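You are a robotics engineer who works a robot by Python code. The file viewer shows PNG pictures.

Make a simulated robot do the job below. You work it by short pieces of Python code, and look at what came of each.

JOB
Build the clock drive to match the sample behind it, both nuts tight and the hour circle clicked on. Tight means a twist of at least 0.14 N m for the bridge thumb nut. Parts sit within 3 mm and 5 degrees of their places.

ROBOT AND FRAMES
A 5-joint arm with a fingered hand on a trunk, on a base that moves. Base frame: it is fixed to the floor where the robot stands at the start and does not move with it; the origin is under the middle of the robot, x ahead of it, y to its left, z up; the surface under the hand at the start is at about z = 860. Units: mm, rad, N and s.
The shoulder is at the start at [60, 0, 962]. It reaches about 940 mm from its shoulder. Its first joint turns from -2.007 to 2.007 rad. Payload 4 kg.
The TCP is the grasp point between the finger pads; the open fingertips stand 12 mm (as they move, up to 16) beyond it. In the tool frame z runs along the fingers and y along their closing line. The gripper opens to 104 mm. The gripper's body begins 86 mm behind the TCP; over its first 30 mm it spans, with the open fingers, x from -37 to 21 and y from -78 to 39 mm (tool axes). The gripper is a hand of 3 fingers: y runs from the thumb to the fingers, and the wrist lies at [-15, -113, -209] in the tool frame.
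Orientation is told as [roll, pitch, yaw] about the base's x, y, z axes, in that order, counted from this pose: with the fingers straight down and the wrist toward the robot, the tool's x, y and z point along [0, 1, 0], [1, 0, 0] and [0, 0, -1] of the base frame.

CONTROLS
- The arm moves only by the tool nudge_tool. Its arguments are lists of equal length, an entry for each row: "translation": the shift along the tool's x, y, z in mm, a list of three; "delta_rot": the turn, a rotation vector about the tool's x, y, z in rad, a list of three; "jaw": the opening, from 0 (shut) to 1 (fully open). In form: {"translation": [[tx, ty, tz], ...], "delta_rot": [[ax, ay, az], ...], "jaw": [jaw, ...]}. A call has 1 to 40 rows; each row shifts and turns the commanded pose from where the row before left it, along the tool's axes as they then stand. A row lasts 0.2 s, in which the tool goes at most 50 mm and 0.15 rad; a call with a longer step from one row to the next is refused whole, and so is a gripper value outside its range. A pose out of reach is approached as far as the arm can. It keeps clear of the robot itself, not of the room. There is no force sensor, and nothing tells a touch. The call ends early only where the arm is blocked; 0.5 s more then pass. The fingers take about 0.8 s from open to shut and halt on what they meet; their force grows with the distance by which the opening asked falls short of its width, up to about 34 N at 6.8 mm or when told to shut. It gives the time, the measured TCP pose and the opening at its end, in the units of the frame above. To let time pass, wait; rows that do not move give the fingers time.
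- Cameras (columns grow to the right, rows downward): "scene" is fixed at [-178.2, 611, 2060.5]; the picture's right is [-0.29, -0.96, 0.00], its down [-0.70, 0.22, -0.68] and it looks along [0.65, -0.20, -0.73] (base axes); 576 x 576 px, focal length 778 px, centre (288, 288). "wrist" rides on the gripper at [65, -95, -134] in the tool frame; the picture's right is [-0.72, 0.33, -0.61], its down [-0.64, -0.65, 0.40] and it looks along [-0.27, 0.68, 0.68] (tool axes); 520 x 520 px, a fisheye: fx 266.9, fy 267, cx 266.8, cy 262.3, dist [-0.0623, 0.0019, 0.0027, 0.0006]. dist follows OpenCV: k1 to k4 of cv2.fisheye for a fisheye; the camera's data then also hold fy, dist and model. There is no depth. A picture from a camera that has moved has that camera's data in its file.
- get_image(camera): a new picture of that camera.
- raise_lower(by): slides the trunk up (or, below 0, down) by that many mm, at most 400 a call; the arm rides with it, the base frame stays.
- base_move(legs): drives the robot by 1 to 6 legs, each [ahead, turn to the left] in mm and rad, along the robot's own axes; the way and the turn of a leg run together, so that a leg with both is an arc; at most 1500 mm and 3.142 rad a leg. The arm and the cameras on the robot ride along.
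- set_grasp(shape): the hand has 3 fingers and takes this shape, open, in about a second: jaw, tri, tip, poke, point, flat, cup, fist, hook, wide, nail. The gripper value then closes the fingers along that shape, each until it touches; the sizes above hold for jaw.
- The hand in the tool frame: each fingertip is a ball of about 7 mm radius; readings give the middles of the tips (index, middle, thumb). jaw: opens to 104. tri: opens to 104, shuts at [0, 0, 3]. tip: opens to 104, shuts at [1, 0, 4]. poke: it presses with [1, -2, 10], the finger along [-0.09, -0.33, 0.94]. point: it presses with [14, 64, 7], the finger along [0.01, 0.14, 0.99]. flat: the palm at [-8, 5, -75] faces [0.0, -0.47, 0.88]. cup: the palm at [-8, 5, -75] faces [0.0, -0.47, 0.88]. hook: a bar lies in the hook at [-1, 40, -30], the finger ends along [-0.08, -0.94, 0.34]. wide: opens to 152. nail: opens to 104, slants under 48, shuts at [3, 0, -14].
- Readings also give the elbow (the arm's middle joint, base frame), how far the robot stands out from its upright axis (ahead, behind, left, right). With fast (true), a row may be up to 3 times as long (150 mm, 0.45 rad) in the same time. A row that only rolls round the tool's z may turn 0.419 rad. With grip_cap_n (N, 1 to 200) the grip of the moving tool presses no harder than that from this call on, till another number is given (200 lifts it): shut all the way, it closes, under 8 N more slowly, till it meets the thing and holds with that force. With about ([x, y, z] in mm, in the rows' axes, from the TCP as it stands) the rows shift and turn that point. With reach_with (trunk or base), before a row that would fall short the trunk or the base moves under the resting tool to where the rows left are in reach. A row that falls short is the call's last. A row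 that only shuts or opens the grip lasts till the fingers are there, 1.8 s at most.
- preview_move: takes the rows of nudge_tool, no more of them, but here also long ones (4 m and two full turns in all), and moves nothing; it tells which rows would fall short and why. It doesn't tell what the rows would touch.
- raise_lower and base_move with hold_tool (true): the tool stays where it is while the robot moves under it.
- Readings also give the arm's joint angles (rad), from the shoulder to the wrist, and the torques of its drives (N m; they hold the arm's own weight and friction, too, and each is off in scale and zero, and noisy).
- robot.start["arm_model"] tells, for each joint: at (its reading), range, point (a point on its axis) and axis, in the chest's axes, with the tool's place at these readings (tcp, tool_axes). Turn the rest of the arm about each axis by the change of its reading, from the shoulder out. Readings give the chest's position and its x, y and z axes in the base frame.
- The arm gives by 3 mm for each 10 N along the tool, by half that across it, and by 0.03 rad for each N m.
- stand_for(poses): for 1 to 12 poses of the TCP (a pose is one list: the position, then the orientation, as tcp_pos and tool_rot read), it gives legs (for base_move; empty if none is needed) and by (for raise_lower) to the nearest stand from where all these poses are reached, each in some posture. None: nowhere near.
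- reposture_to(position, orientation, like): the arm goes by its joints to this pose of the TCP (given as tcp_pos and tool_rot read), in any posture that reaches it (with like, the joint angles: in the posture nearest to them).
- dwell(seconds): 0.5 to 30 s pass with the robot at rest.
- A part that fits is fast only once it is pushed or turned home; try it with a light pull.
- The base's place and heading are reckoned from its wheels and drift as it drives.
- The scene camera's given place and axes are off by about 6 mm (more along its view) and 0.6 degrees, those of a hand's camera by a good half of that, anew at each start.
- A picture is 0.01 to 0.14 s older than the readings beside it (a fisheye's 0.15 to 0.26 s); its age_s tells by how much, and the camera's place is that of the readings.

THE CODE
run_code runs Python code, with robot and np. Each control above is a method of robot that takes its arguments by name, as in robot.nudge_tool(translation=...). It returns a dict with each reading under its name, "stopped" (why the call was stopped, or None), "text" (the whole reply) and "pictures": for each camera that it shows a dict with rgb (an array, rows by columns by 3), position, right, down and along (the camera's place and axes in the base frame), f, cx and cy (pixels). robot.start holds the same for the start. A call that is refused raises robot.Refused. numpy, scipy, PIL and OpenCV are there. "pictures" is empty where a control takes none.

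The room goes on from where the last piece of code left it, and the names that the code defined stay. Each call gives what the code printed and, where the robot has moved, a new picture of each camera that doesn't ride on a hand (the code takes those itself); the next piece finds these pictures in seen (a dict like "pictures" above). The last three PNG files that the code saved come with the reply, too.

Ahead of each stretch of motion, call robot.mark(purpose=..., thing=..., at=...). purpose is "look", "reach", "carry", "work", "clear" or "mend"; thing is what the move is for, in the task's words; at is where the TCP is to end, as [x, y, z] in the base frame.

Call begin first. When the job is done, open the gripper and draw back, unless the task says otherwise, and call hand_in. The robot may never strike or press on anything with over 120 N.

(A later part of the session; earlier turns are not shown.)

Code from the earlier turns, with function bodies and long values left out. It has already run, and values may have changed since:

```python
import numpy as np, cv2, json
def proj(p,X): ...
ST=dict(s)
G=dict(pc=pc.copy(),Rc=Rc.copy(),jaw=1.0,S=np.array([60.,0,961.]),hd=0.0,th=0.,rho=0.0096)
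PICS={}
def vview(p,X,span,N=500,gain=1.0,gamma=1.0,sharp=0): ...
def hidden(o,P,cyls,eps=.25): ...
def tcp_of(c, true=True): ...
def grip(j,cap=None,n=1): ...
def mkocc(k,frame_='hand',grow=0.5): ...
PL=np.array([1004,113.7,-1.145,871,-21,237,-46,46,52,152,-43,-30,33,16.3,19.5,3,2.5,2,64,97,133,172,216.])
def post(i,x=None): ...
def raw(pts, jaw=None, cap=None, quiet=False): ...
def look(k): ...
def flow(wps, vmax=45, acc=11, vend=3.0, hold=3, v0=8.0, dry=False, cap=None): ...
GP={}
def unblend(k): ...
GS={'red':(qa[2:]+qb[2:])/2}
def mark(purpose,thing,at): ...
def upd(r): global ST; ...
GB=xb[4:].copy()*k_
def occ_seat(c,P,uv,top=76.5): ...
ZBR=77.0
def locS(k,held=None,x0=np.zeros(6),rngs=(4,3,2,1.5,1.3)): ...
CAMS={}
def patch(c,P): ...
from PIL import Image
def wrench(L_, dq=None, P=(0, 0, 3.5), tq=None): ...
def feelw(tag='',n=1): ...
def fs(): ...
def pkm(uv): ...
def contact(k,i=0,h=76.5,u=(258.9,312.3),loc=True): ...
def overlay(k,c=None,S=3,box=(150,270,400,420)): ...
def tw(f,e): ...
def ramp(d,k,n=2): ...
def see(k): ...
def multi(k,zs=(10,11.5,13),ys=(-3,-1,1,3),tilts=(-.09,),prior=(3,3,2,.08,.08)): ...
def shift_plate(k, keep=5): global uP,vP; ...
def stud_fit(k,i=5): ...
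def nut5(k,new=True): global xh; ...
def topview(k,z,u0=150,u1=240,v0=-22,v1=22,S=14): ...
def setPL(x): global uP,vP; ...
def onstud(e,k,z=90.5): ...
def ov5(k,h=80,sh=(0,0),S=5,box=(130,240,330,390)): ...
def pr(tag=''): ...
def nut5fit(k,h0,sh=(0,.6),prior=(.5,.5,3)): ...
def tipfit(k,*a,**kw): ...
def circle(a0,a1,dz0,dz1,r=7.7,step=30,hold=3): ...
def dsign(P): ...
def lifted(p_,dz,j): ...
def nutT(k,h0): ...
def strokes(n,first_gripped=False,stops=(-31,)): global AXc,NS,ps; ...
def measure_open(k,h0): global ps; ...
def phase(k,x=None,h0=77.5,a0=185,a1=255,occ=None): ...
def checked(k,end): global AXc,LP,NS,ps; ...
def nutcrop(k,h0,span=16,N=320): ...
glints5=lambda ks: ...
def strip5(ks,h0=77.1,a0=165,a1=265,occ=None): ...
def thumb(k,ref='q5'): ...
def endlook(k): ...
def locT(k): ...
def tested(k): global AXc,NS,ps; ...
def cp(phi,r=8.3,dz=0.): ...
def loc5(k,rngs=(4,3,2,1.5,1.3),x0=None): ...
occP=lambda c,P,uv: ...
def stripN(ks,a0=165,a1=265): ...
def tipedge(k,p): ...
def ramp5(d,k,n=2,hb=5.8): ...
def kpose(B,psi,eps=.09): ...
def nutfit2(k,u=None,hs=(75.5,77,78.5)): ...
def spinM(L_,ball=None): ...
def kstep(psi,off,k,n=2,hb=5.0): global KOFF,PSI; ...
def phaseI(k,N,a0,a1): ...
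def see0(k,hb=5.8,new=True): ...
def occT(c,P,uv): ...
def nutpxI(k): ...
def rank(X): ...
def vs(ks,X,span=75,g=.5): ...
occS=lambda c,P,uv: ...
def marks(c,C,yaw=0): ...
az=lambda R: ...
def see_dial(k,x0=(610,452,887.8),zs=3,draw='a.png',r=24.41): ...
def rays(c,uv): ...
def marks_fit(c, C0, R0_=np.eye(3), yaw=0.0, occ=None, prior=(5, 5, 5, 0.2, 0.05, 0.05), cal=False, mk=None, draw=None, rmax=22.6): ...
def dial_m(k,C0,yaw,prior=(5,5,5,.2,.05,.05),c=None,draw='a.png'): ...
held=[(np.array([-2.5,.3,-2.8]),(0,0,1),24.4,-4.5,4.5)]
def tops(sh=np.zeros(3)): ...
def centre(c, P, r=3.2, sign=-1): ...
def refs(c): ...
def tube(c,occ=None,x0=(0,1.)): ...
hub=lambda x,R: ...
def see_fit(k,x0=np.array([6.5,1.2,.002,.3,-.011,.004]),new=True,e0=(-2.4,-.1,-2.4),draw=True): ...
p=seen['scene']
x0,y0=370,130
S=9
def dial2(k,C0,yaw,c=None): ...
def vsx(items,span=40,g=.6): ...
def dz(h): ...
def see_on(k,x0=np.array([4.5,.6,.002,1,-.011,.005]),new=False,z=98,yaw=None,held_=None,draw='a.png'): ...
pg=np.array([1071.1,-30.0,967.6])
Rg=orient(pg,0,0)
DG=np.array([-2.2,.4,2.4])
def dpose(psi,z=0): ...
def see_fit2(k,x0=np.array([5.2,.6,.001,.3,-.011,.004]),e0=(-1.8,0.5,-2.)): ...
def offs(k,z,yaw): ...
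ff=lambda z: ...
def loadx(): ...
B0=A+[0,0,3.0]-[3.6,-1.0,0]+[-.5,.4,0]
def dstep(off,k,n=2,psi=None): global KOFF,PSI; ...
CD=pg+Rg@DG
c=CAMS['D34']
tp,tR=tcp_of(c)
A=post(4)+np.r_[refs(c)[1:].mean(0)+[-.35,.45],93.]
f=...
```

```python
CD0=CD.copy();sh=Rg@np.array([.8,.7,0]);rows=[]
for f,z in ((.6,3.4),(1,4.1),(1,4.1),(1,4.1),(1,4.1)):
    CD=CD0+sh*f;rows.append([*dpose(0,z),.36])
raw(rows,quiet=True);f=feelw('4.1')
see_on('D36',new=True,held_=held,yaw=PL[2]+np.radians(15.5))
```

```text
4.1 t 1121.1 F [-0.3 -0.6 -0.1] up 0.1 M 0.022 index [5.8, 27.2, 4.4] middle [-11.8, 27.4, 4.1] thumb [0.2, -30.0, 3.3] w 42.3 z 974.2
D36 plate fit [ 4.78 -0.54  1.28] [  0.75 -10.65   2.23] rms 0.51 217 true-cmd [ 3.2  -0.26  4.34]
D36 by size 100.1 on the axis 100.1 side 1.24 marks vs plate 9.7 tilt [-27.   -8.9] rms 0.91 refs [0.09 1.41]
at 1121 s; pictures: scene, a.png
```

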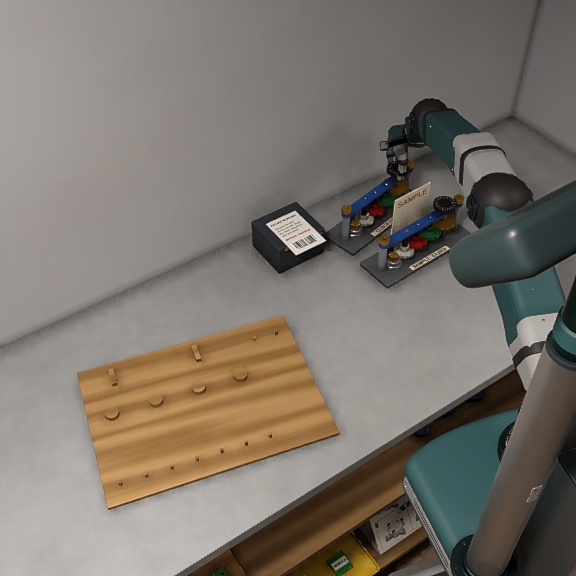

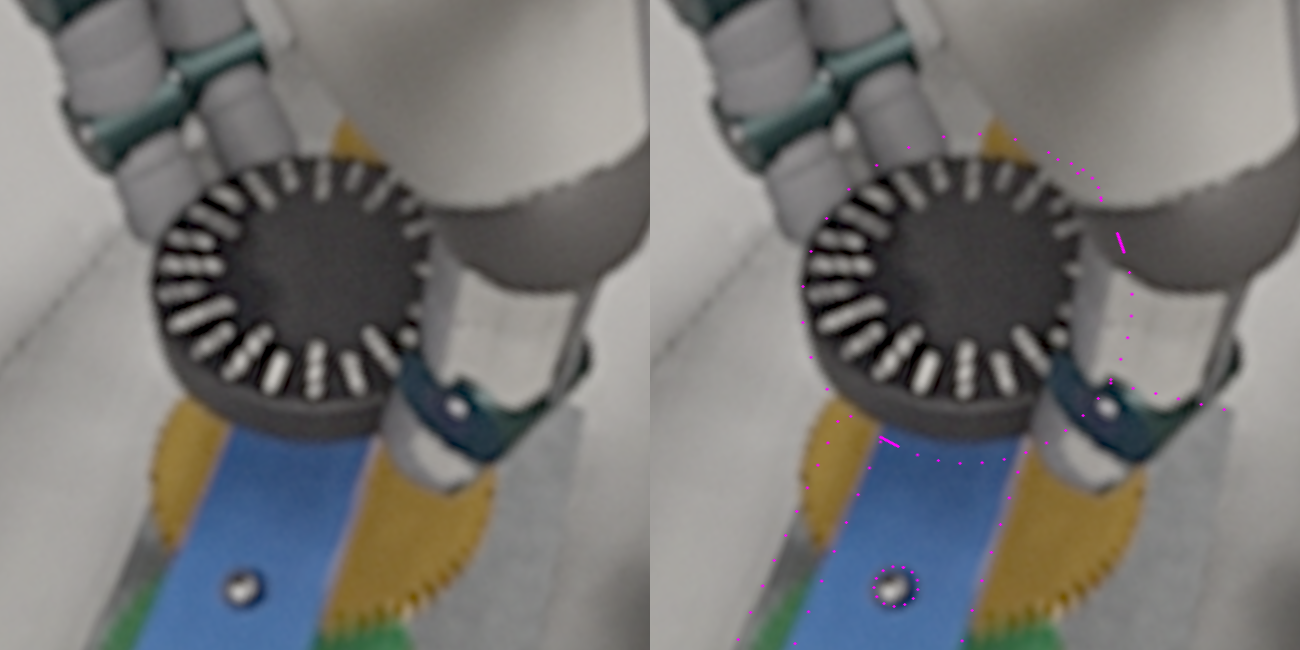

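```python
print(GS['gold'],GP['gold'],GB)
def gearz(k,z0=54.):
    c=CAMS[k];rf=refs(c);A=post(4)+np.r_[rf[1:].mean(0)+[-.35,.45],0]
    a=np.radians(np.arange(0,360,2.));best=[]
    oc=lambda P:occ_seat(c,P,proj(c,P),ZBR)|hidden(c['position'],P,[(A,np.array([0,0,1.]),26,86,108)])
    zs=np.arange(46,62,.25);prof=[]
    for z in zs:
        P=lambda r:A+np.c_[r*np.cos(a),r*np.sin(a),z+0*a];Pi,Po=P(29.3),P(31.5);ok=~oc(Pi)&~oc(Po)
        yel=lambda X:(lambda q:(q[:,0]-q[:,2])/(q.sum(1)+10))(patch(c,X).reshape(-1,3).astype(float))
        d=(A-c['position'])[:2];near=(np.cos(a)*d[0]+np.sin(a)*d[1])/np.linalg.norm(d)<-.45
        prof.append((yel(Pi)-yel(Po))[ok&near].mean())
    prof=np.array(prof);w=np.clip(prof-prof.max()*.75,0,None);return (w*zs).sum()/w.sum()
for k in ['D3','D4','D12','D14','D17','D19','D20','D21','D22','D26','D28','D29','D31','D34','D35','D36']:
    print(k,'gear lower edge z %.1f'%gearz(k))
see_on('D36',held_=held,yaw=PL[2]+np.radians(15.5),z=104,draw=None)
ims=[]
for k in ['D20','D21','D34','D35','D36','D22']:
    c=CAMS[k];v=vview(c,post(4)+[0,0,60],80,430,gamma=.55,sharp=.7);im=np.ascontiguousarray(v['rgb']);cv2.putText(im,k,(5,20),0,.6,(255,0,0),2)
    a=np.linspace(0,2*np.pi,60)
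    for q in proj(v,post(4)+np.c_[30.5*np.cos(a)-.3,30.5*np.sin(a)+1.7,gearz('D34')+0*a]): cv2.circle(im,tuple(np.round(q).astype(int)),1,(255,0,255),-1)
    ims.append(im)
Image.fromarray(np.vstack([np.hstack(ims[:3]),np.hstack(ims[3:])])).save('a.png')
```

```text
[30.5  30.73  5.5   8.83  6.32 41.68  2.81] [678.17 601.87  30.24 885.24   8.72 901.19   5.88 920.16] [ 20.93   6.6   -0.34  -0.26   3.15   3.15   5.78  63.9   96.89 132.81 171.71 215.9 ]
D3 gear lower edge z 50.3
D4 gear lower edge z 49.4
D12 gear lower edge z 50.6
D14 gear lower edge z 48.9
D17 gear lower edge z 49.4
D19 gear lower edge z 48.9
D20 gear lower edge z 49.7
D21 gear lower edge z 50.8
D22 gear lower edge z 50.9
D26 gear lower edge z 49.7
D28 gear lower edge z 48.7
D29 gear lower edge z 47.8
D31 gear lower edge z 47.5
D34 gear lower edge z 50.3
D35 gear lower edge z 50.4
D36 gear lower edge z 50.3
D36 plate fit [ 4.78 -0.54  1.28] [  0.75 -10.65   2.23] rms 0.51 217 true-cmd [ 3.2  -0.26  4.34]
D36 by size 104.2 on the axis 105.0 side 0.12 marks vs plate 15.7 tilt [-0.1  0.2] rms 0.27 refs [0.09 1.41]
at 1121 s; pictures: a.png
```

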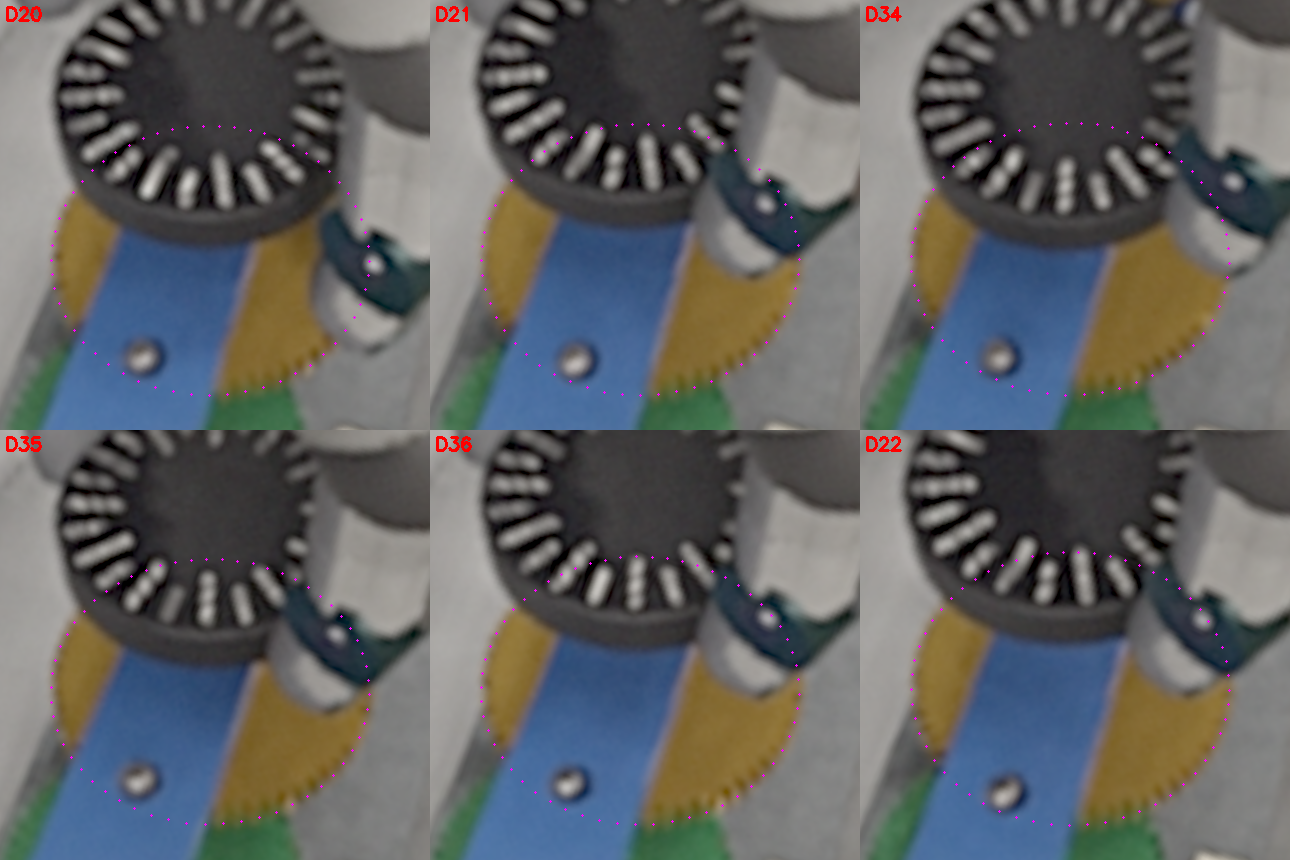

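```python
mark('mend','hour circle (lift clear and press home again)',dpose(0,-2.5)[:3])
raw([[*dpose(0,z),.36] for z in (7.5,12,16,17.5,15,11.5,9.5,9.5,9.5,9.5)]);feelw()
def see_fit2(k,yaw=15.6,x0=np.array([5.2,.6,.001,.3,-.011,.004]),e0=(-2.6,0.3,-2.)):
    look(k);unblend(k);c,M,occ=locS(k,held=held,x0=x0);tp,tR=tcp_of(c)
    x,e,tR,R=dial_m(k,tp+tR@np.array(e0),PL[2]+np.radians(yaw),c=c,draw=None,prior=(2,2,2,.2,.05,.05))
    rf=refs(c);T=post(4)+np.r_[rf[1:].mean(0)+[-.35,.45],88.5];h=x[:3]-R[:,2]*19-T;print('   hub-tube',h.round(2),'dial top %.1f'%(x[2]-PL[3]),'true tcp',tp.round(2),'refs',rf[1:].mean(0).round(2))
    return h,x,tp
h,x,tp=see_fit2('D37')
for k in ['D35','D36']:
    c=CAMS[k];tp_,tR_=tcp_of(c);print(k,'true tcp - refs',(tp_-np.r_[refs(c)[1:].mean(0),0]).round(2));dial_m(k,tp_+tR_@np.array([-2.6,.3,-2]),PL[2]+np.radians(15.6),c=c,draw=None,prior=(2,2,2,.2,.05,.05))
c=CAMS['D37'];print((tp-np.r_[refs(c)[1:].mean(0),0]).round(2))
```

```text
t 1123.1 tcp [1069.11, -28.57, 981.1] err [-2.8  0.7  4. ] rot err [-1. -4.  1.] w 42.4 chest z 1135.2 tq [0.68, -27.37, -0.24, -7.07, -0.11, -0.92, -0.04]
 t 1123.1 F [-0.1 -0.3 -0.1] up 0.1 M -0.015 index [5.8, 27.2, 4.4] middle [-11.8, 27.4, 4.1] thumb [0.2, -30.0, 3.3] w 42.4 z 981.1
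D37 plate fit [4.51 1.28 0.09] [ -0.5  -10.74   1.5 ] rms 0.49 227 true-cmd [ 1.79 -0.48  3.18]
D37 top [1073.74  -32.38  982.66] yaw -45.5 tilt [-0.3  0.3] sd [0.42 0.38 0.62] [0.2 0.4 0.3] rms 0.28 | mid in tool [-2.58  0.36  2.18] axis in tool [-0.3  0.5]
   hub-tube [-1.18 -0.61  1.35] dial top 108.8 true tcp [1073.68  -29.78  980.28] refs [-0.02  1.32]
D35 true tcp - refs [1074.22  -30.77  971.23]
D35 top [1073.81  -31.34  974.47] yaw -45.7 tilt [-0.2 -0.1] sd [0.5  0.45 0.71] [0.2 0.4 0.3] rms 0.32 | mid in tool [-1.74 -0.17  1.32] axis in tool [-0.4  0.2]
D36 true tcp - refs [1075.01  -30.97  976.04]
D36 top [1075.4   -32.41  977.96] yaw -45.4 tilt [-0.1  0.2] sd [0.41 0.37 0.6 ] [0.2 0.4 0.3] rms 0.27 | mid in tool [-2.77  0.62  2.64] axis in tool [-0.4  0.5]
[1073.7   -31.1   980.28]
at 1123 s; pictures: scene
```

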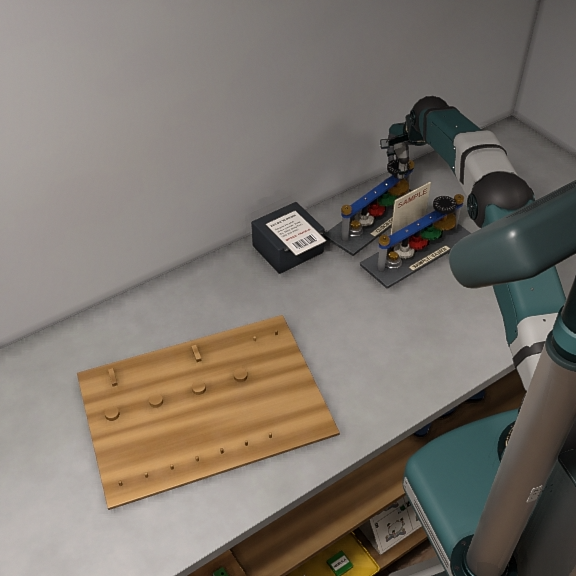

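```python
CD0=CD.copy();sh=np.array([1.2,1.1,0]);rows=[]
for f,z in ((.6,9.5),(1,9.2),(1,8),(1,6.5),(1,5.2),(1,5.2),(1,5.2),(1,5.2)):
    CD=CD0+sh*f;rows.append([*dpose(0,z),.36])
raw(rows,quiet=True);f=feelw()
h,x,tp=see_fit2('D38')
```

```text
t 1124.8 F [ 0.6  0.4 -3.3] up 3.3 M -0.013 index [5.8, 27.2, 4.4] middle [-10.7, 27.9, 2.2] thumb [-1.0, -31.0, 2.8] w 44.0 z 977.1
D38 plate fit [5.16 0.49 0.99] [  0.29 -10.05   4.54] rms 0.50 219 true-cmd [2.35 0.87 4.99]
D38 top [1074.53  -29.76  982.04] yaw -44.1 tilt [-2.1  0.7] sd [0.4  0.36 0.58] [0.1 0.3 0.3] rms 0.26 | mid in tool [-2.7  -0.65  0.3 ] axis in tool [1.6 0.6]
   hub-tube [-0.66  1.52  0.74] dial top 108.2 true tcp [1075.45  -27.33  977.79] refs [0.1  1.22]
at 1125 s; pictures: scene
```

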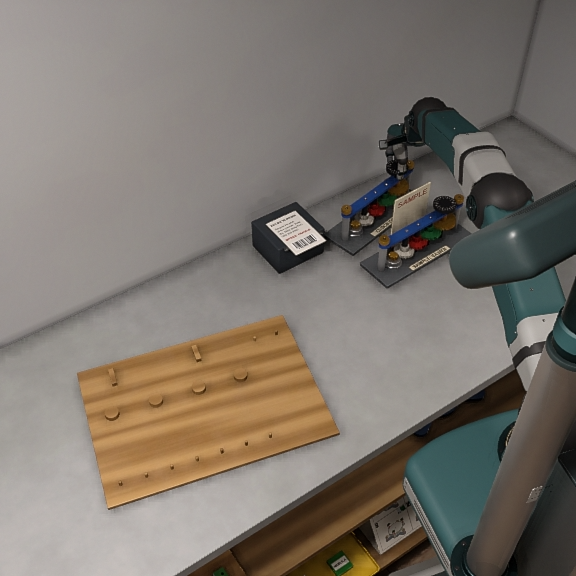

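```python
CD0=CD.copy();sh=np.array([.5,-1.5,0]);rows=[]
for f in (.35,.7,1,1,1,1):
    CD=CD0+sh*f;rows.append([*dpose(0,5.2),.36])
raw(rows,quiet=True);f=feelw()
h,x,tp=see_fit2('D39',yaw=16.5)
```

```text
t 1126.1 F [-0.  -0.1  0.6] up -0.6 M -0.017 index [5.8, 27.2, 4.4] middle [-10.0, 28.5, 4.3] thumb [0.1, -30.5, 3.2] w 43.3 z 975.2
D39 plate fit [ 5.01 -0.05  0.02] [  1.54 -10.94   3.19] rms 0.50 217 true-cmd [ 1.84 -0.23  2.71]
D39 top [1074.14  -31.62  979.55] yaw -46.0 tilt [0.3 0.1] sd [0.39 0.34 0.55] [0.1 0.3 0.3] rms 0.27 | mid in tool [-1.82 -1.08  0.5 ] axis in tool [-0.9  0.3]
   hub-tube [-0.7   0.54 -1.76] dial top 105.7 true tcp [1075.44  -29.92  975.51] refs [-0.01  1.15]
at 1126 s; pictures: scene
```

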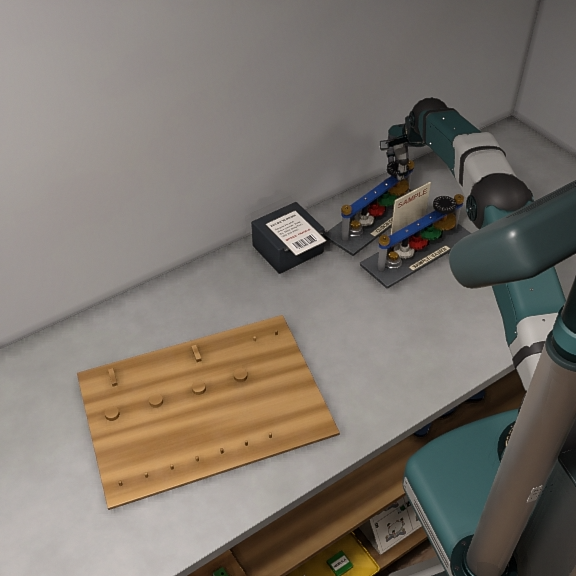

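```python
mark('work','hour circle (press home)',dpose(0,-8)[:3])
def hmeas(k,z=99,yaw=15.3):
    look(k);unblend(k)
    import io,contextlib
    with contextlib.redirect_stdout(io.StringIO()): c,M,occ=locS(k,held=held,x0=np.array([5.2,.6,.001,.3,-.011,.004]))
    rf=refs(c);A=post(4)+np.r_[rf[1:].mean(0)+[-.35,.45],0]
    x,sd,r2,mk,R_=marks_fit(c,A+[0,0,z+.8],yaw=PL[2]+np.radians(yaw),occ=mkocc(k,'world',2.5),prior=(1,1,3,.2,.02,.02))
    o=c['position'];dd=x[:3]-o;t=((A[:2]-o[:2])@dd[:2])/(dd[:2]@dd[:2]);Q=o+t*dd;f,m,fw,sd=wrench(ST);tp,tR=tcp_of(c)
    print(k,'cmd z %.1f'%G['pc'][2],'read %.1f'%ST['tcp_pos'][2],'seen %.1f'%tp[2],'F',f.round(1),'| top: size %.1f axis %.1f'%(x[2]-PL[3],Q[2]-PL[3]),'gear %.1f'%gearz(k),'tilt',np.degrees(x[4:]).round(1),'marks %.1f'%(np.degrees(x[3]-PL[2])%30),'rms %.2f'%r2);return f,Q[2]-PL[3]
raw([[*dpose(0,z),.36] for z in (3.2,1.4,.4,.4,.4)],quiet=True);f,z_=hmeas('D40',100.3)
for i,z in enumerate((-1.0,-2.4,-3.8,-5.4)):
    raw([[*dpose(0,z),.36]]*3,quiet=True);f,z_=hmeas('D4%d'%(i+1),max(z_-1,98.3))
```

```text
D40 cmd z 968.0 read 970.5 seen 971.3 F [ 1.3  0.1 -0.3] | top: size 102.8 axis 100.7 gear 50.6 tilt [ 1.1 -0.3] marks 14.9 rms 0.25
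D41 cmd z 966.6 read 970.0 seen 970.9 F [ 2.1  0.5 -1.4] | top: size 102.5 axis 100.4 gear 49.9 tilt [ 1.3 -0.4] marks 14.6 rms 0.31
D42 cmd z 965.2 read 969.2 seen 969.7 F [ 3.5 -1.3 -2.1] | top: size 99.1 axis 99.0 gear 50.1 tilt [0.  0.1] marks 14.1 rms 0.26
D43 cmd z 963.8 read 969.2 seen 969.0 F [ 2.7 -2.4 -4.9] | top: size 99.2 axis 98.9 gear 50.0 tilt [-0.1  0.3] marks 14.0 rms 0.26
D44 cmd z 962.2 read 968.7 seen 968.3 F [ 3.5 -1.8 -5.9] | top: size 100.2 axis 99.0 gear 50.3 tilt [-0.2  0.9] marks 14.3 rms 0.29
at 1130 s; pictures: scene
```

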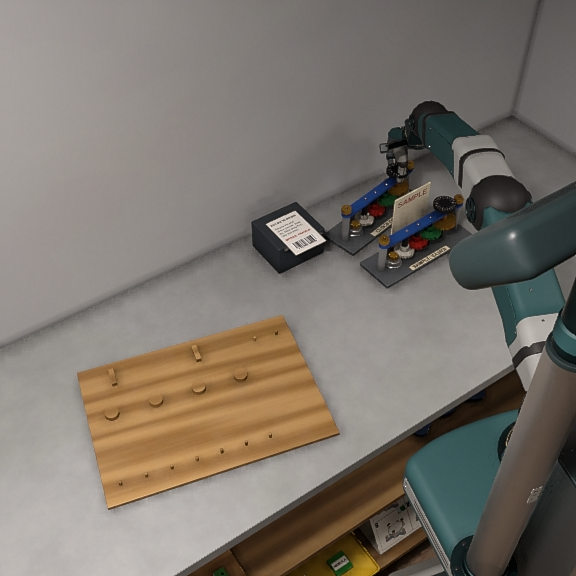

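```python
CD0=CD.copy();sh=Rg@np.array([1.7,-.9,0]);rows=[]
for f,z in ((.5,-5.6),(1,-7),(1,-9),(1,-10.5),(1,-10.5),(1,-10.5),(1,-10.5)):
    CD=CD0+sh*f;rows.append([*dpose(0,z),.36])
raw(rows,quiet=True,cap=14);f,z_=hmeas('D45',98.3,14.2);print(ST['fingertips'])
c=CAMS['D45'];tp,tR=tcp_of(c);A=post(4)+np.r_[refs(c)[1:].mean(0)+[-.35,.45],93.6];print('dial mid in tool',(tR.T@(A-tp)).round(1))
```

```text
D45 cmd z 957.1 read 967.1 seen 967.5 F [  1.2  -0.4 -12.9] | top: size 99.6 axis 98.5 gear 49.8 tilt [0.4 0.1] marks 15.8 rms 0.27
[[5.6, 27.4, 3.5], [-11.0, 28.3, 4.1], [-0.9, -30.3, 2.7]]
dial mid in tool [-2.5 -0.   0.1]
at 1132 s; pictures: scene
```

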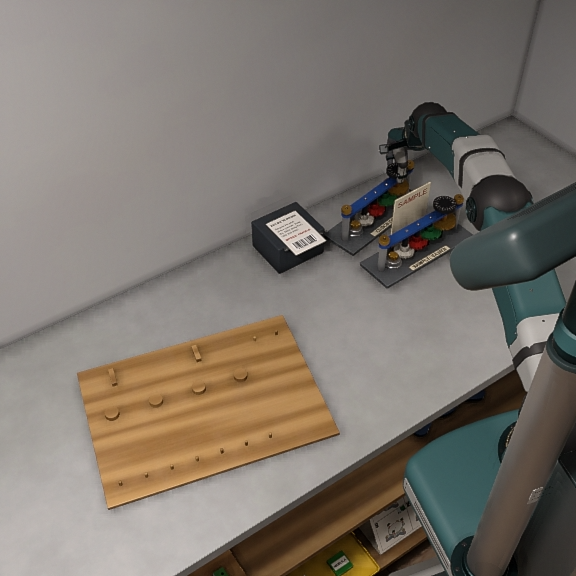

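```python
mark('work','hour circle (light pull)',dpose(0,2)[:3])
CD0=CD.copy();sh=Rg@np.array([.3,-.5,0]);rows=[]
for f_,z in ((.3,-7.5),(.7,-4.5),(1,-2.6),(1,-2.6),(1,-2.6)):
    CD=CD0+sh*f_;rows.append([*dpose(0,z),.36])
raw(rows,quiet=True);f,z_=hmeas('D46',98.3,15.8);ZP=-2.6
def pullstep(dz_,k):
    global CD,ZP,f,z_
    CD=CD+Rg@np.r_[np.clip(f[:2]*.35,-.7,.7)*(np.abs(f[:2])>.6),0];ZP+=dz_
    raw([[*dpose(0,ZP),.36]]*3,quiet=True);f,z_=hmeas(k,z_,15.8)
if f[2]<1.5: pullstep(1.2,'D47')
```

```text
D46 cmd z 965.0 read 968.9 seen 969.1 F [ 0.2 -0.6 -3.4] | top: size 98.5 axis 98.7 gear 49.7 tilt [0.2 0.1] marks 15.7 rms 0.27
D47 cmd z 966.2 read 969.1 seen 969.2 F [ 0.1 -0.4 -1.2] | top: size 99.1 axis 98.4 gear 49.6 tilt [0.7 0.1] marks 15.5 rms 0.26
at 1134 s; pictures: scene
```

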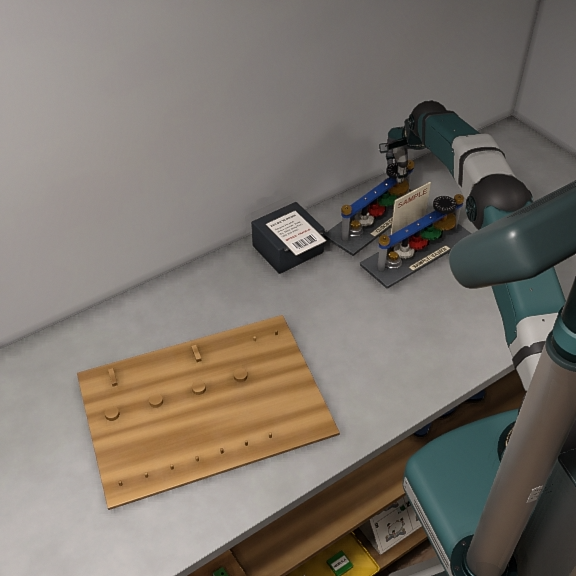

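```python
for i in range(4):
    pullstep(1.3 if f[2]<0 else .8,'D%d'%(48+i))
    if f[2]>1.9 or z_>101.2: break
```

```text
D48 cmd z 967.5 read 969.4 seen 969.3 F [-0.6 -0.7  0.9] | top: size 100.1 axis 98.3 gear 49.5 tilt [-0.2  0.6] marks 14.5 rms 0.28
D49 cmd z 968.3 read 970.3 seen 970.3 F [-0.8  1.   2.5] | top: size 101.2 axis 98.6 gear 49.7 tilt [-0.5  0. ] marks 14.0 rms 0.27
at 1135 s; pictures: scene
```

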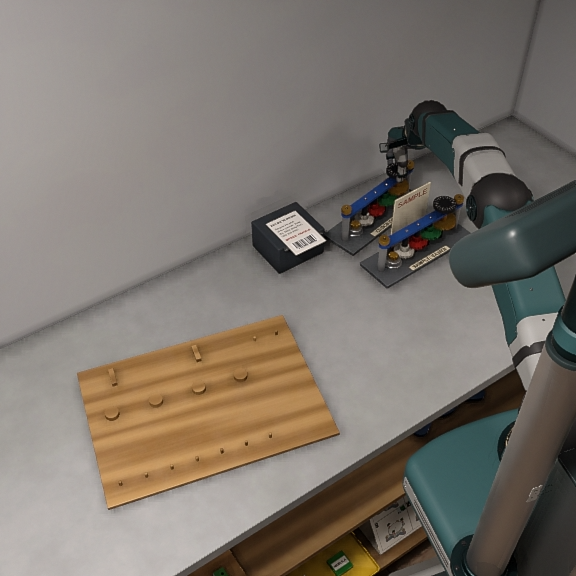

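```python
CD=CD+Rg@np.array([-.55,.45,0])
raw([[*dpose(0,ZP),.36]]*4,quiet=True);f,z_=hmeas('D50',z_,14.2);print(ST['joint torques'])
```

```text
D50 cmd z 968.3 read 970.4 seen 970.5 F [-0.2  0.8  2.3] | top: size 100.9 axis 99.1 gear 49.8 tilt [-0.3  0.5] marks 14.9 rms 0.31
[0.56, -28.54, -0.2, -8.02, -0.1, -0.94, -0.06]
at 1136 s; pictures: scene
```

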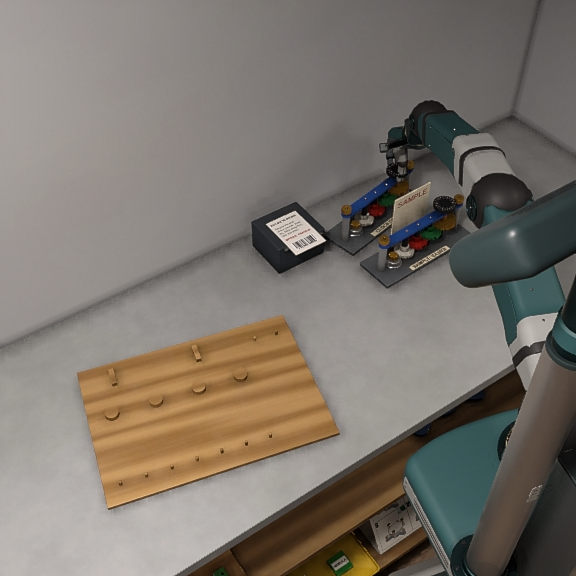

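```python
raw([[*dpose(0,ZP),.36]]*4,quiet=True,cap=1.3);f,z_=hmeas('D51',z_,14.6);print(ST['fingertips'],ST['gripper_width'])
ZP+=1.2;raw([[*dpose(0,ZP-.6),.36]]+[[*dpose(0,ZP),.36]]*3,quiet=True);f,z_=hmeas('D52',z_,14.6);print(ST['fingertips'],ST['gripper_width'])
```

```text
D51 cmd z 968.3 read 970.6 seen 970.7 F [-0.1  1.   1.7] | top: size 100.3 axis 98.6 gear 50.0 tilt [-0.3 -0.4] marks 14.9 rms 0.27
[[6.7, 28.6, 3.9], [-10.7, 28.8, 4.2], [-0.8, -30.4, 3.0]] 43.6
D52 cmd z 969.5 read 971.3 seen 971.6 F [ 0.1 -0.2  1.6] | top: size 100.5 axis 98.9 gear 50.5 tilt [-0.6 -0.4] marks 14.9 rms 0.34
[[6.7, 28.6, 3.9], [-10.7, 28.8, 4.2], [-0.2, -32.2, 2.3]] 45.0
at 1138 s; pictures: scene
```

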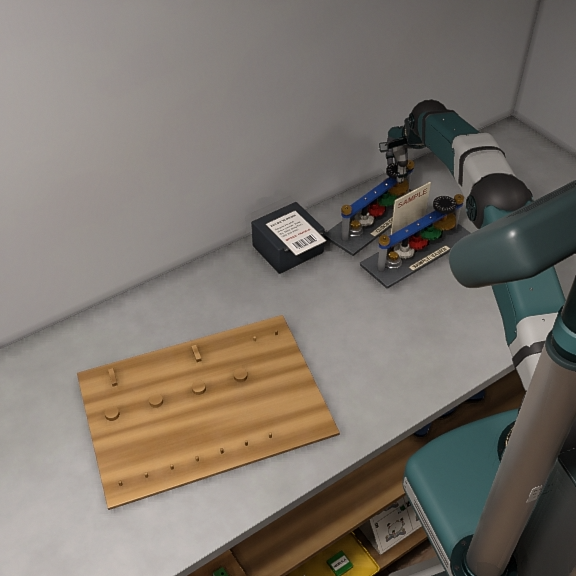

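```python
for k in ('D53','D54'):
    ZP+=1.4;raw([[*dpose(0,ZP-.7),.36]]+[[*dpose(0,ZP),.36]]*3,quiet=True);f,z_=hmeas(k,z_,14.8);print(ST['fingertips'],ST['gripper_width'])
    if f[2]>2.6 or z_>100.5: break
see_on(k,held_=held,yaw=PL[2]+np.radians(14.8),z=z_)
```

```text
D53 cmd z 970.9 read 971.7 seen 972.4 F [-0.2  1.9  1.6] | top: size 101.2 axis 98.6 gear 50.5 tilt [ 0.  -0.3] marks 14.8 rms 0.33
[[6.7, 28.6, 3.9], [-10.7, 28.8, 4.2], [0.7, -30.2, 2.7]] 44.6
D54 cmd z 972.3 read 973.4 seen 973.2 F [-0.4  0.3  1.4] | top: size 99.4 axis 98.4 gear 50.4 tilt [-0.3 -1.3] marks 14.7 rms 0.27
[[6.7, 28.6, 3.9], [-10.7, 28.8, 4.2], [0.7, -30.2, 2.7]] 45.3
D54 plate fit [ 4.57 -0.35  0.5 ] [ -1.64 -11.58  -0.98] rms 0.50 219 true-cmd [ 1.45 -0.31  0.91]
D54 by size 99.4 on the axis 98.4 side 0.32 marks vs plate 14.7 tilt [-0.3 -1.3] rms 0.27 refs [-0.31  1.19]
at 1140 s; pictures: scene, a.png
```

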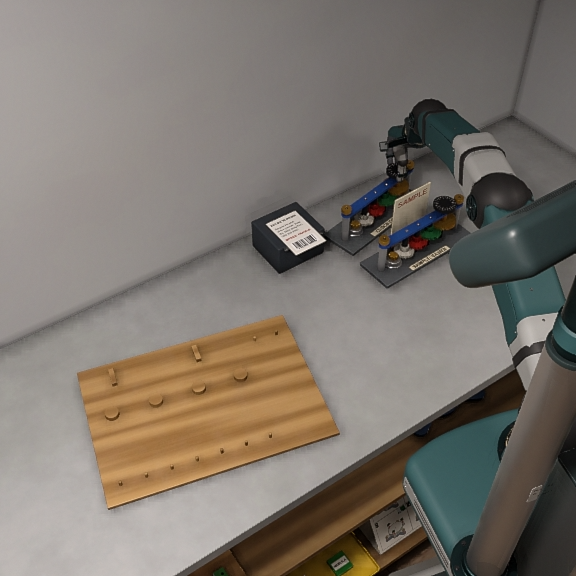

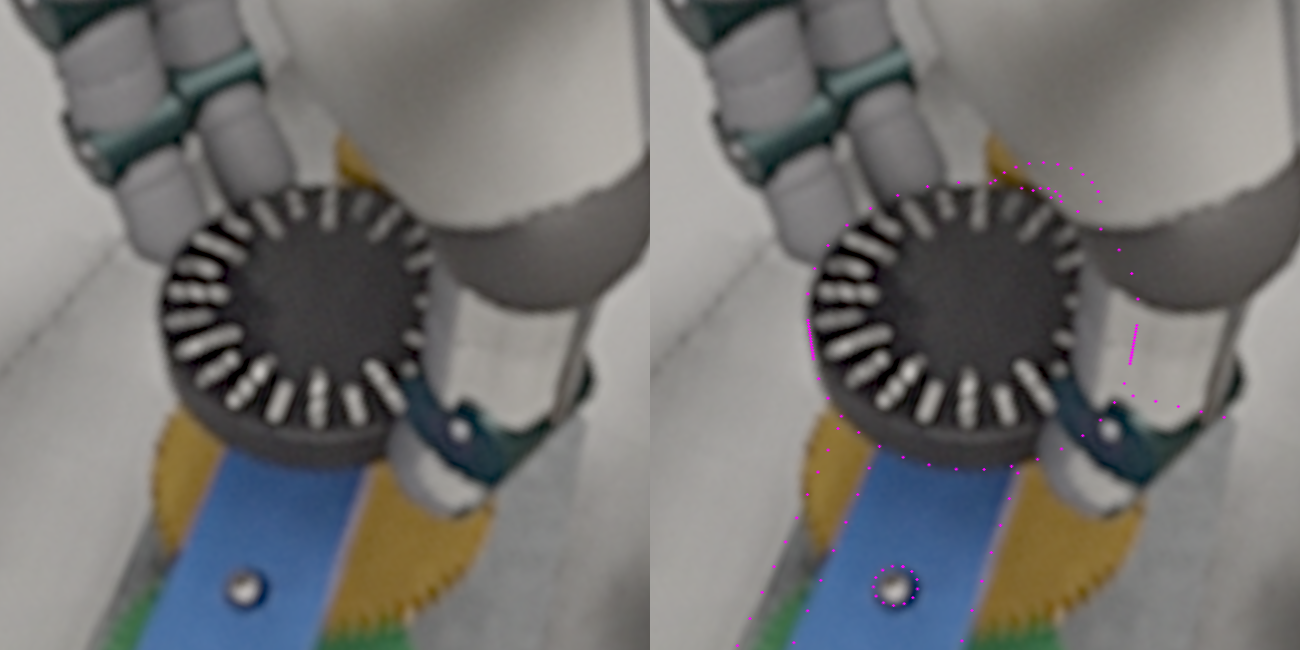

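```python
pe=np.array([985.,95.,1085.])
mark('clear','hour circle',pe)
p0=G['pc'].copy()
raw([[*p0,0,0,.64]],quiet=True,cap=200);print(ST['gripper_width']);assert ST['gripper_width']>58
flow([[*(p0+[0,0,22]),0,0,.66],[*(p0+[-8,12,55]),0,0,.85],[*pe,0,0,1.]],vend=6,hold=4)
look('F0');unblend('F0');feelw()
Image.fromarray((255*(cv2.resize(PICS['F0']['rgb'],None,fx=2,fy=2,interpolation=cv2.INTER_CUBIC)/255.)**.75).astype(np.uint8)).save('a.png')
p=robot.get_image(camera='scene')['pictures']['scene'];x0,y0=310,140;S=6
Image.fromarray(cv2.resize((255*(p['rgb'][y0:y0+155,x0:x0+175]/255.)**.65).astype(np.uint8),None,fx=S,fy=S,interpolation=cv2.INTER_CUBIC)).save('b.png')
```

```text
50.9
Traceback (most recent call last):
  File "code493", line 4, in <module>
    raw([[*p0,0,0,.64]],quiet=True,cap=200);print(ST['gripper_width']);assert ST['gripper_width']>58
                                                                              ^^^^^^^^^^^^^^^^^^^^^^
AssertionError
at 1141 s; pictures: scene
```

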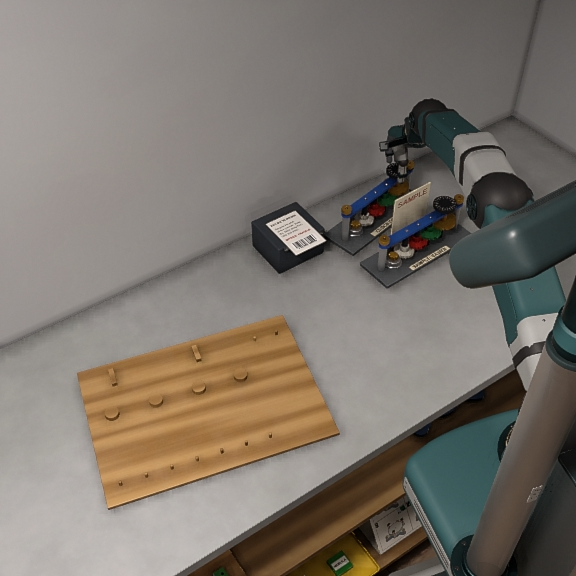

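```python
look('D55');unblend('D55');s=PICS['D55']['st'];print(s['gripper_width'],s['fingertips'],s['time_s'],wrench(s)[0].round(1))
see_on('D55',held_=held,yaw=PL[2]+np.radians(14.8))
```

```text
50.9 [[5.5, 33.1, 4.7], [-11.3, 32.9, 3.8], [-0.5, -34.8, 2.6]] 1140.8 [ 0.2 -0.1 -0.2]
D55 plate fit [4.43 1.2  0.58] [  0.06 -10.95  -1.42] rms 0.51 224 true-cmd [1.07 0.22 2.45]
D55 by size 100.4 on the axis 98.4 side 0.32 marks vs plate 14.4 tilt [-0.1  0.6] rms 0.27 refs [-0.11  1.12]
at 1141 s; pictures: a.png
```

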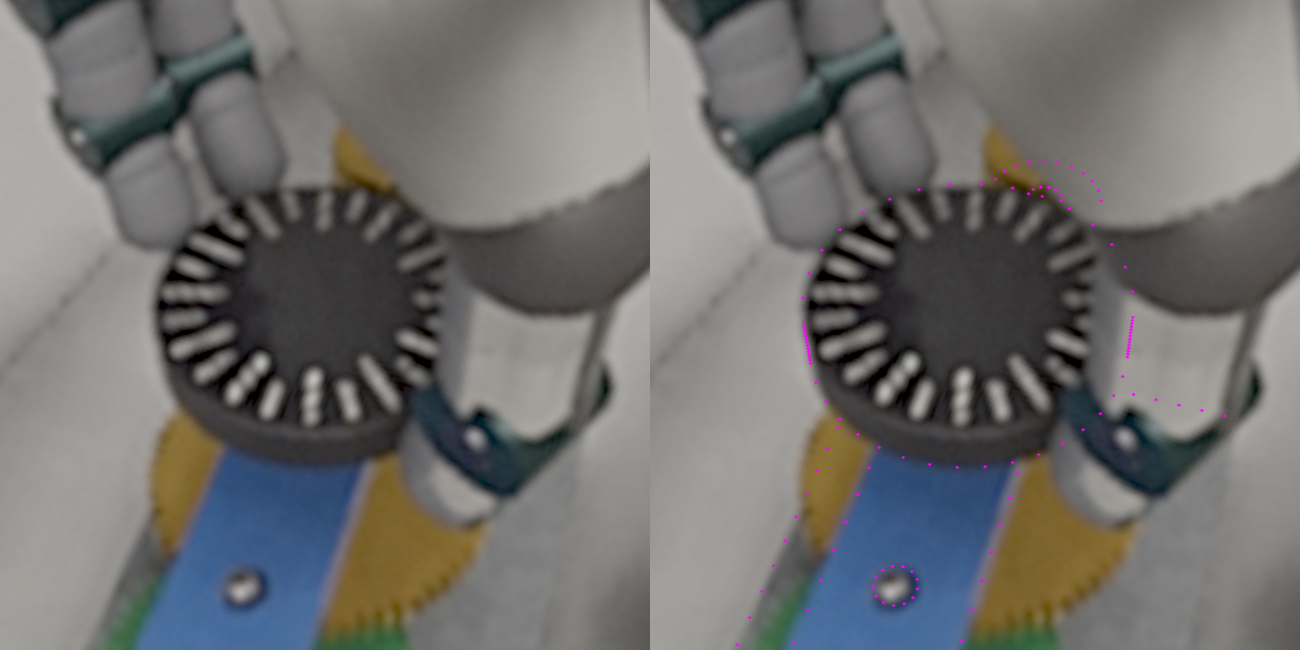

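```python
p0=G['pc'].copy()
grip(.68)
if ST['gripper_width']<58: raw([G['pc']]*3,quiet=True);print(ST['gripper_width'])
assert ST['gripper_width']>58
flow([[*(p0+[0,0,22]),0,0,.68],[*(p0+[-8,12,55]),0,0,.85],[*pe,0,0,1.]],vend=6,hold=4)
look('F0');unblend('F0');feelw()
Image.fromarray((255*(cv2.resize(PICS['F0']['rgb'],None,fx=2,fy=2,interpolation=cv2.INTER_CUBIC)/255.)**.75).astype(np.uint8)).save('a.png')
p=robot.get_image(camera='scene')['pictures']['scene'];x0,y0=310,140;S=6
Image.fromarray(cv2.resize((255*(p['rgb'][y0:y0+155,x0:x0+175]/255.)**.65).astype(np.uint8),None,fx=S,fy=S,interpolation=cv2.INTER_CUBIC)).save('b.png')
```

```text
grip t 1141.5 w 69.9 [[5.7, 43.4, 3.8], [-11.3, 41.8, 3.7], [-0.2, -43.1, 3.2]]
t 1144.2 tcp [980.93, 96.81, 1088.1] err [-4.1  1.8  3.1] rot err [ 2. -2. -1.] w 101.3 chest z 1136.2 tq [0.51, -22.45, -0.2, -6.8, -0.09, -0.93, -0.01]
 t 1144.2 F [-0.4 -0.7 -0.7] up 0.7 M 0.011 index [6.4, 57.6, 3.7] middle [-11.1, 57.8, 4.2] thumb [0.5, -59.2, 2.1] w 101.3 z 1088.1
at 1144 s; pictures: scene, a.png, b.png
```

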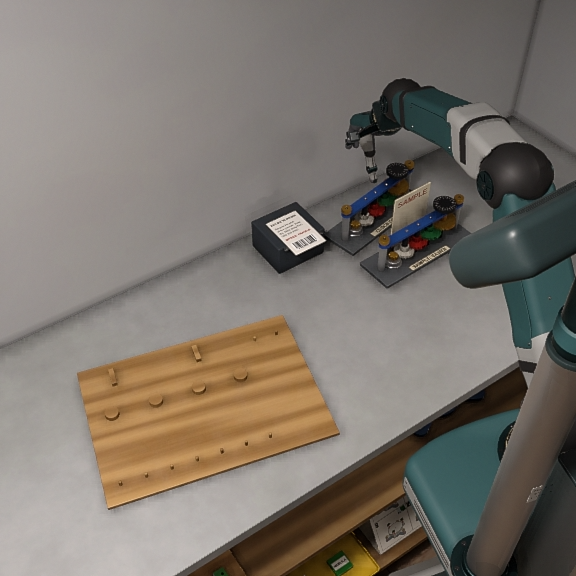

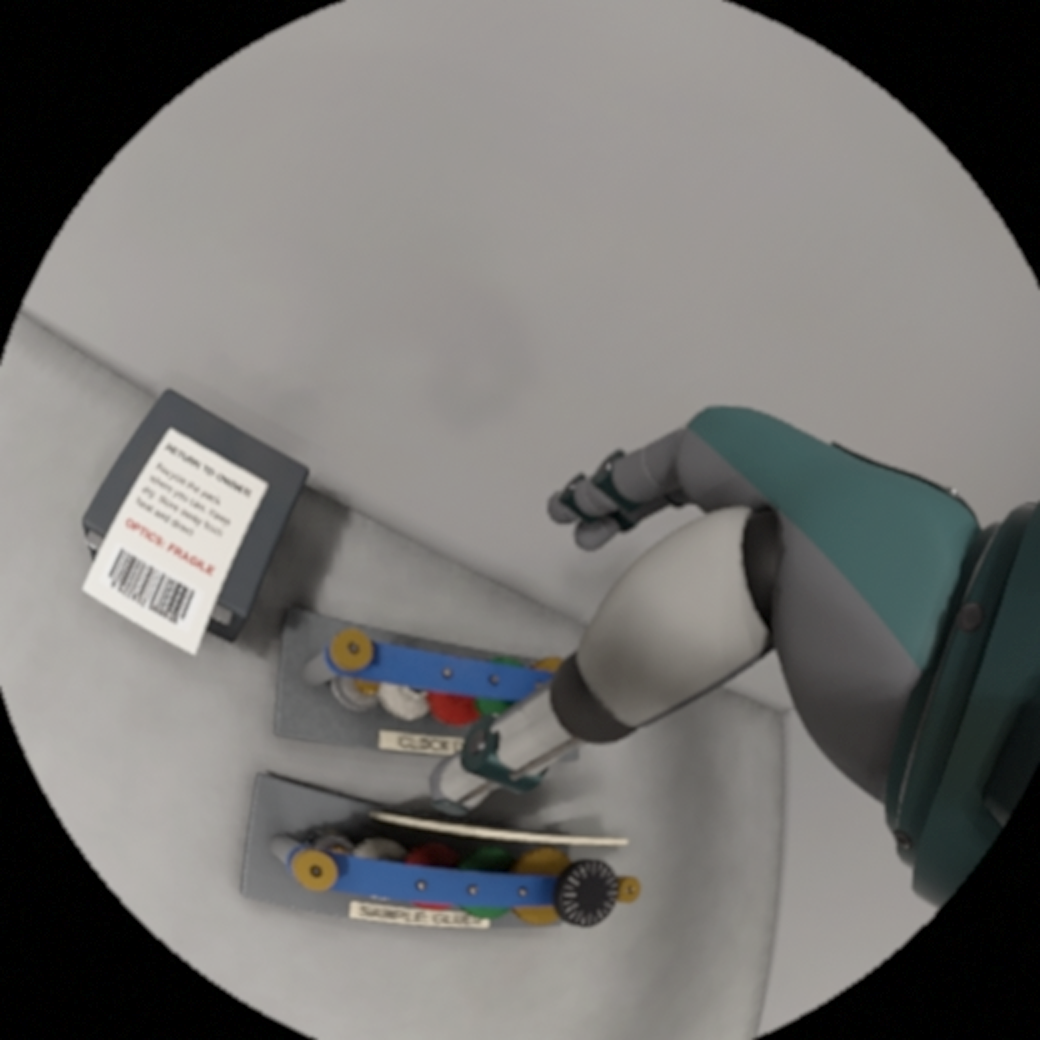

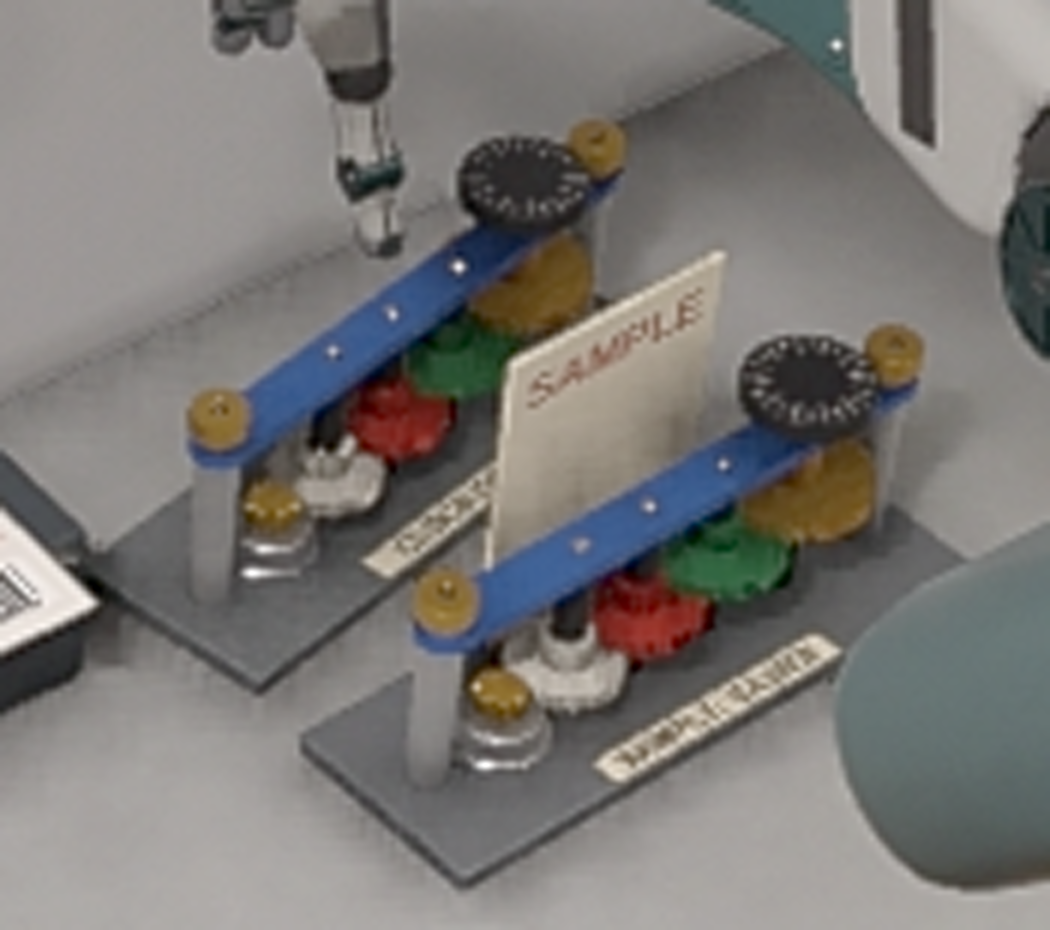

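Request:
hand_in()

```text
Handed in.
```

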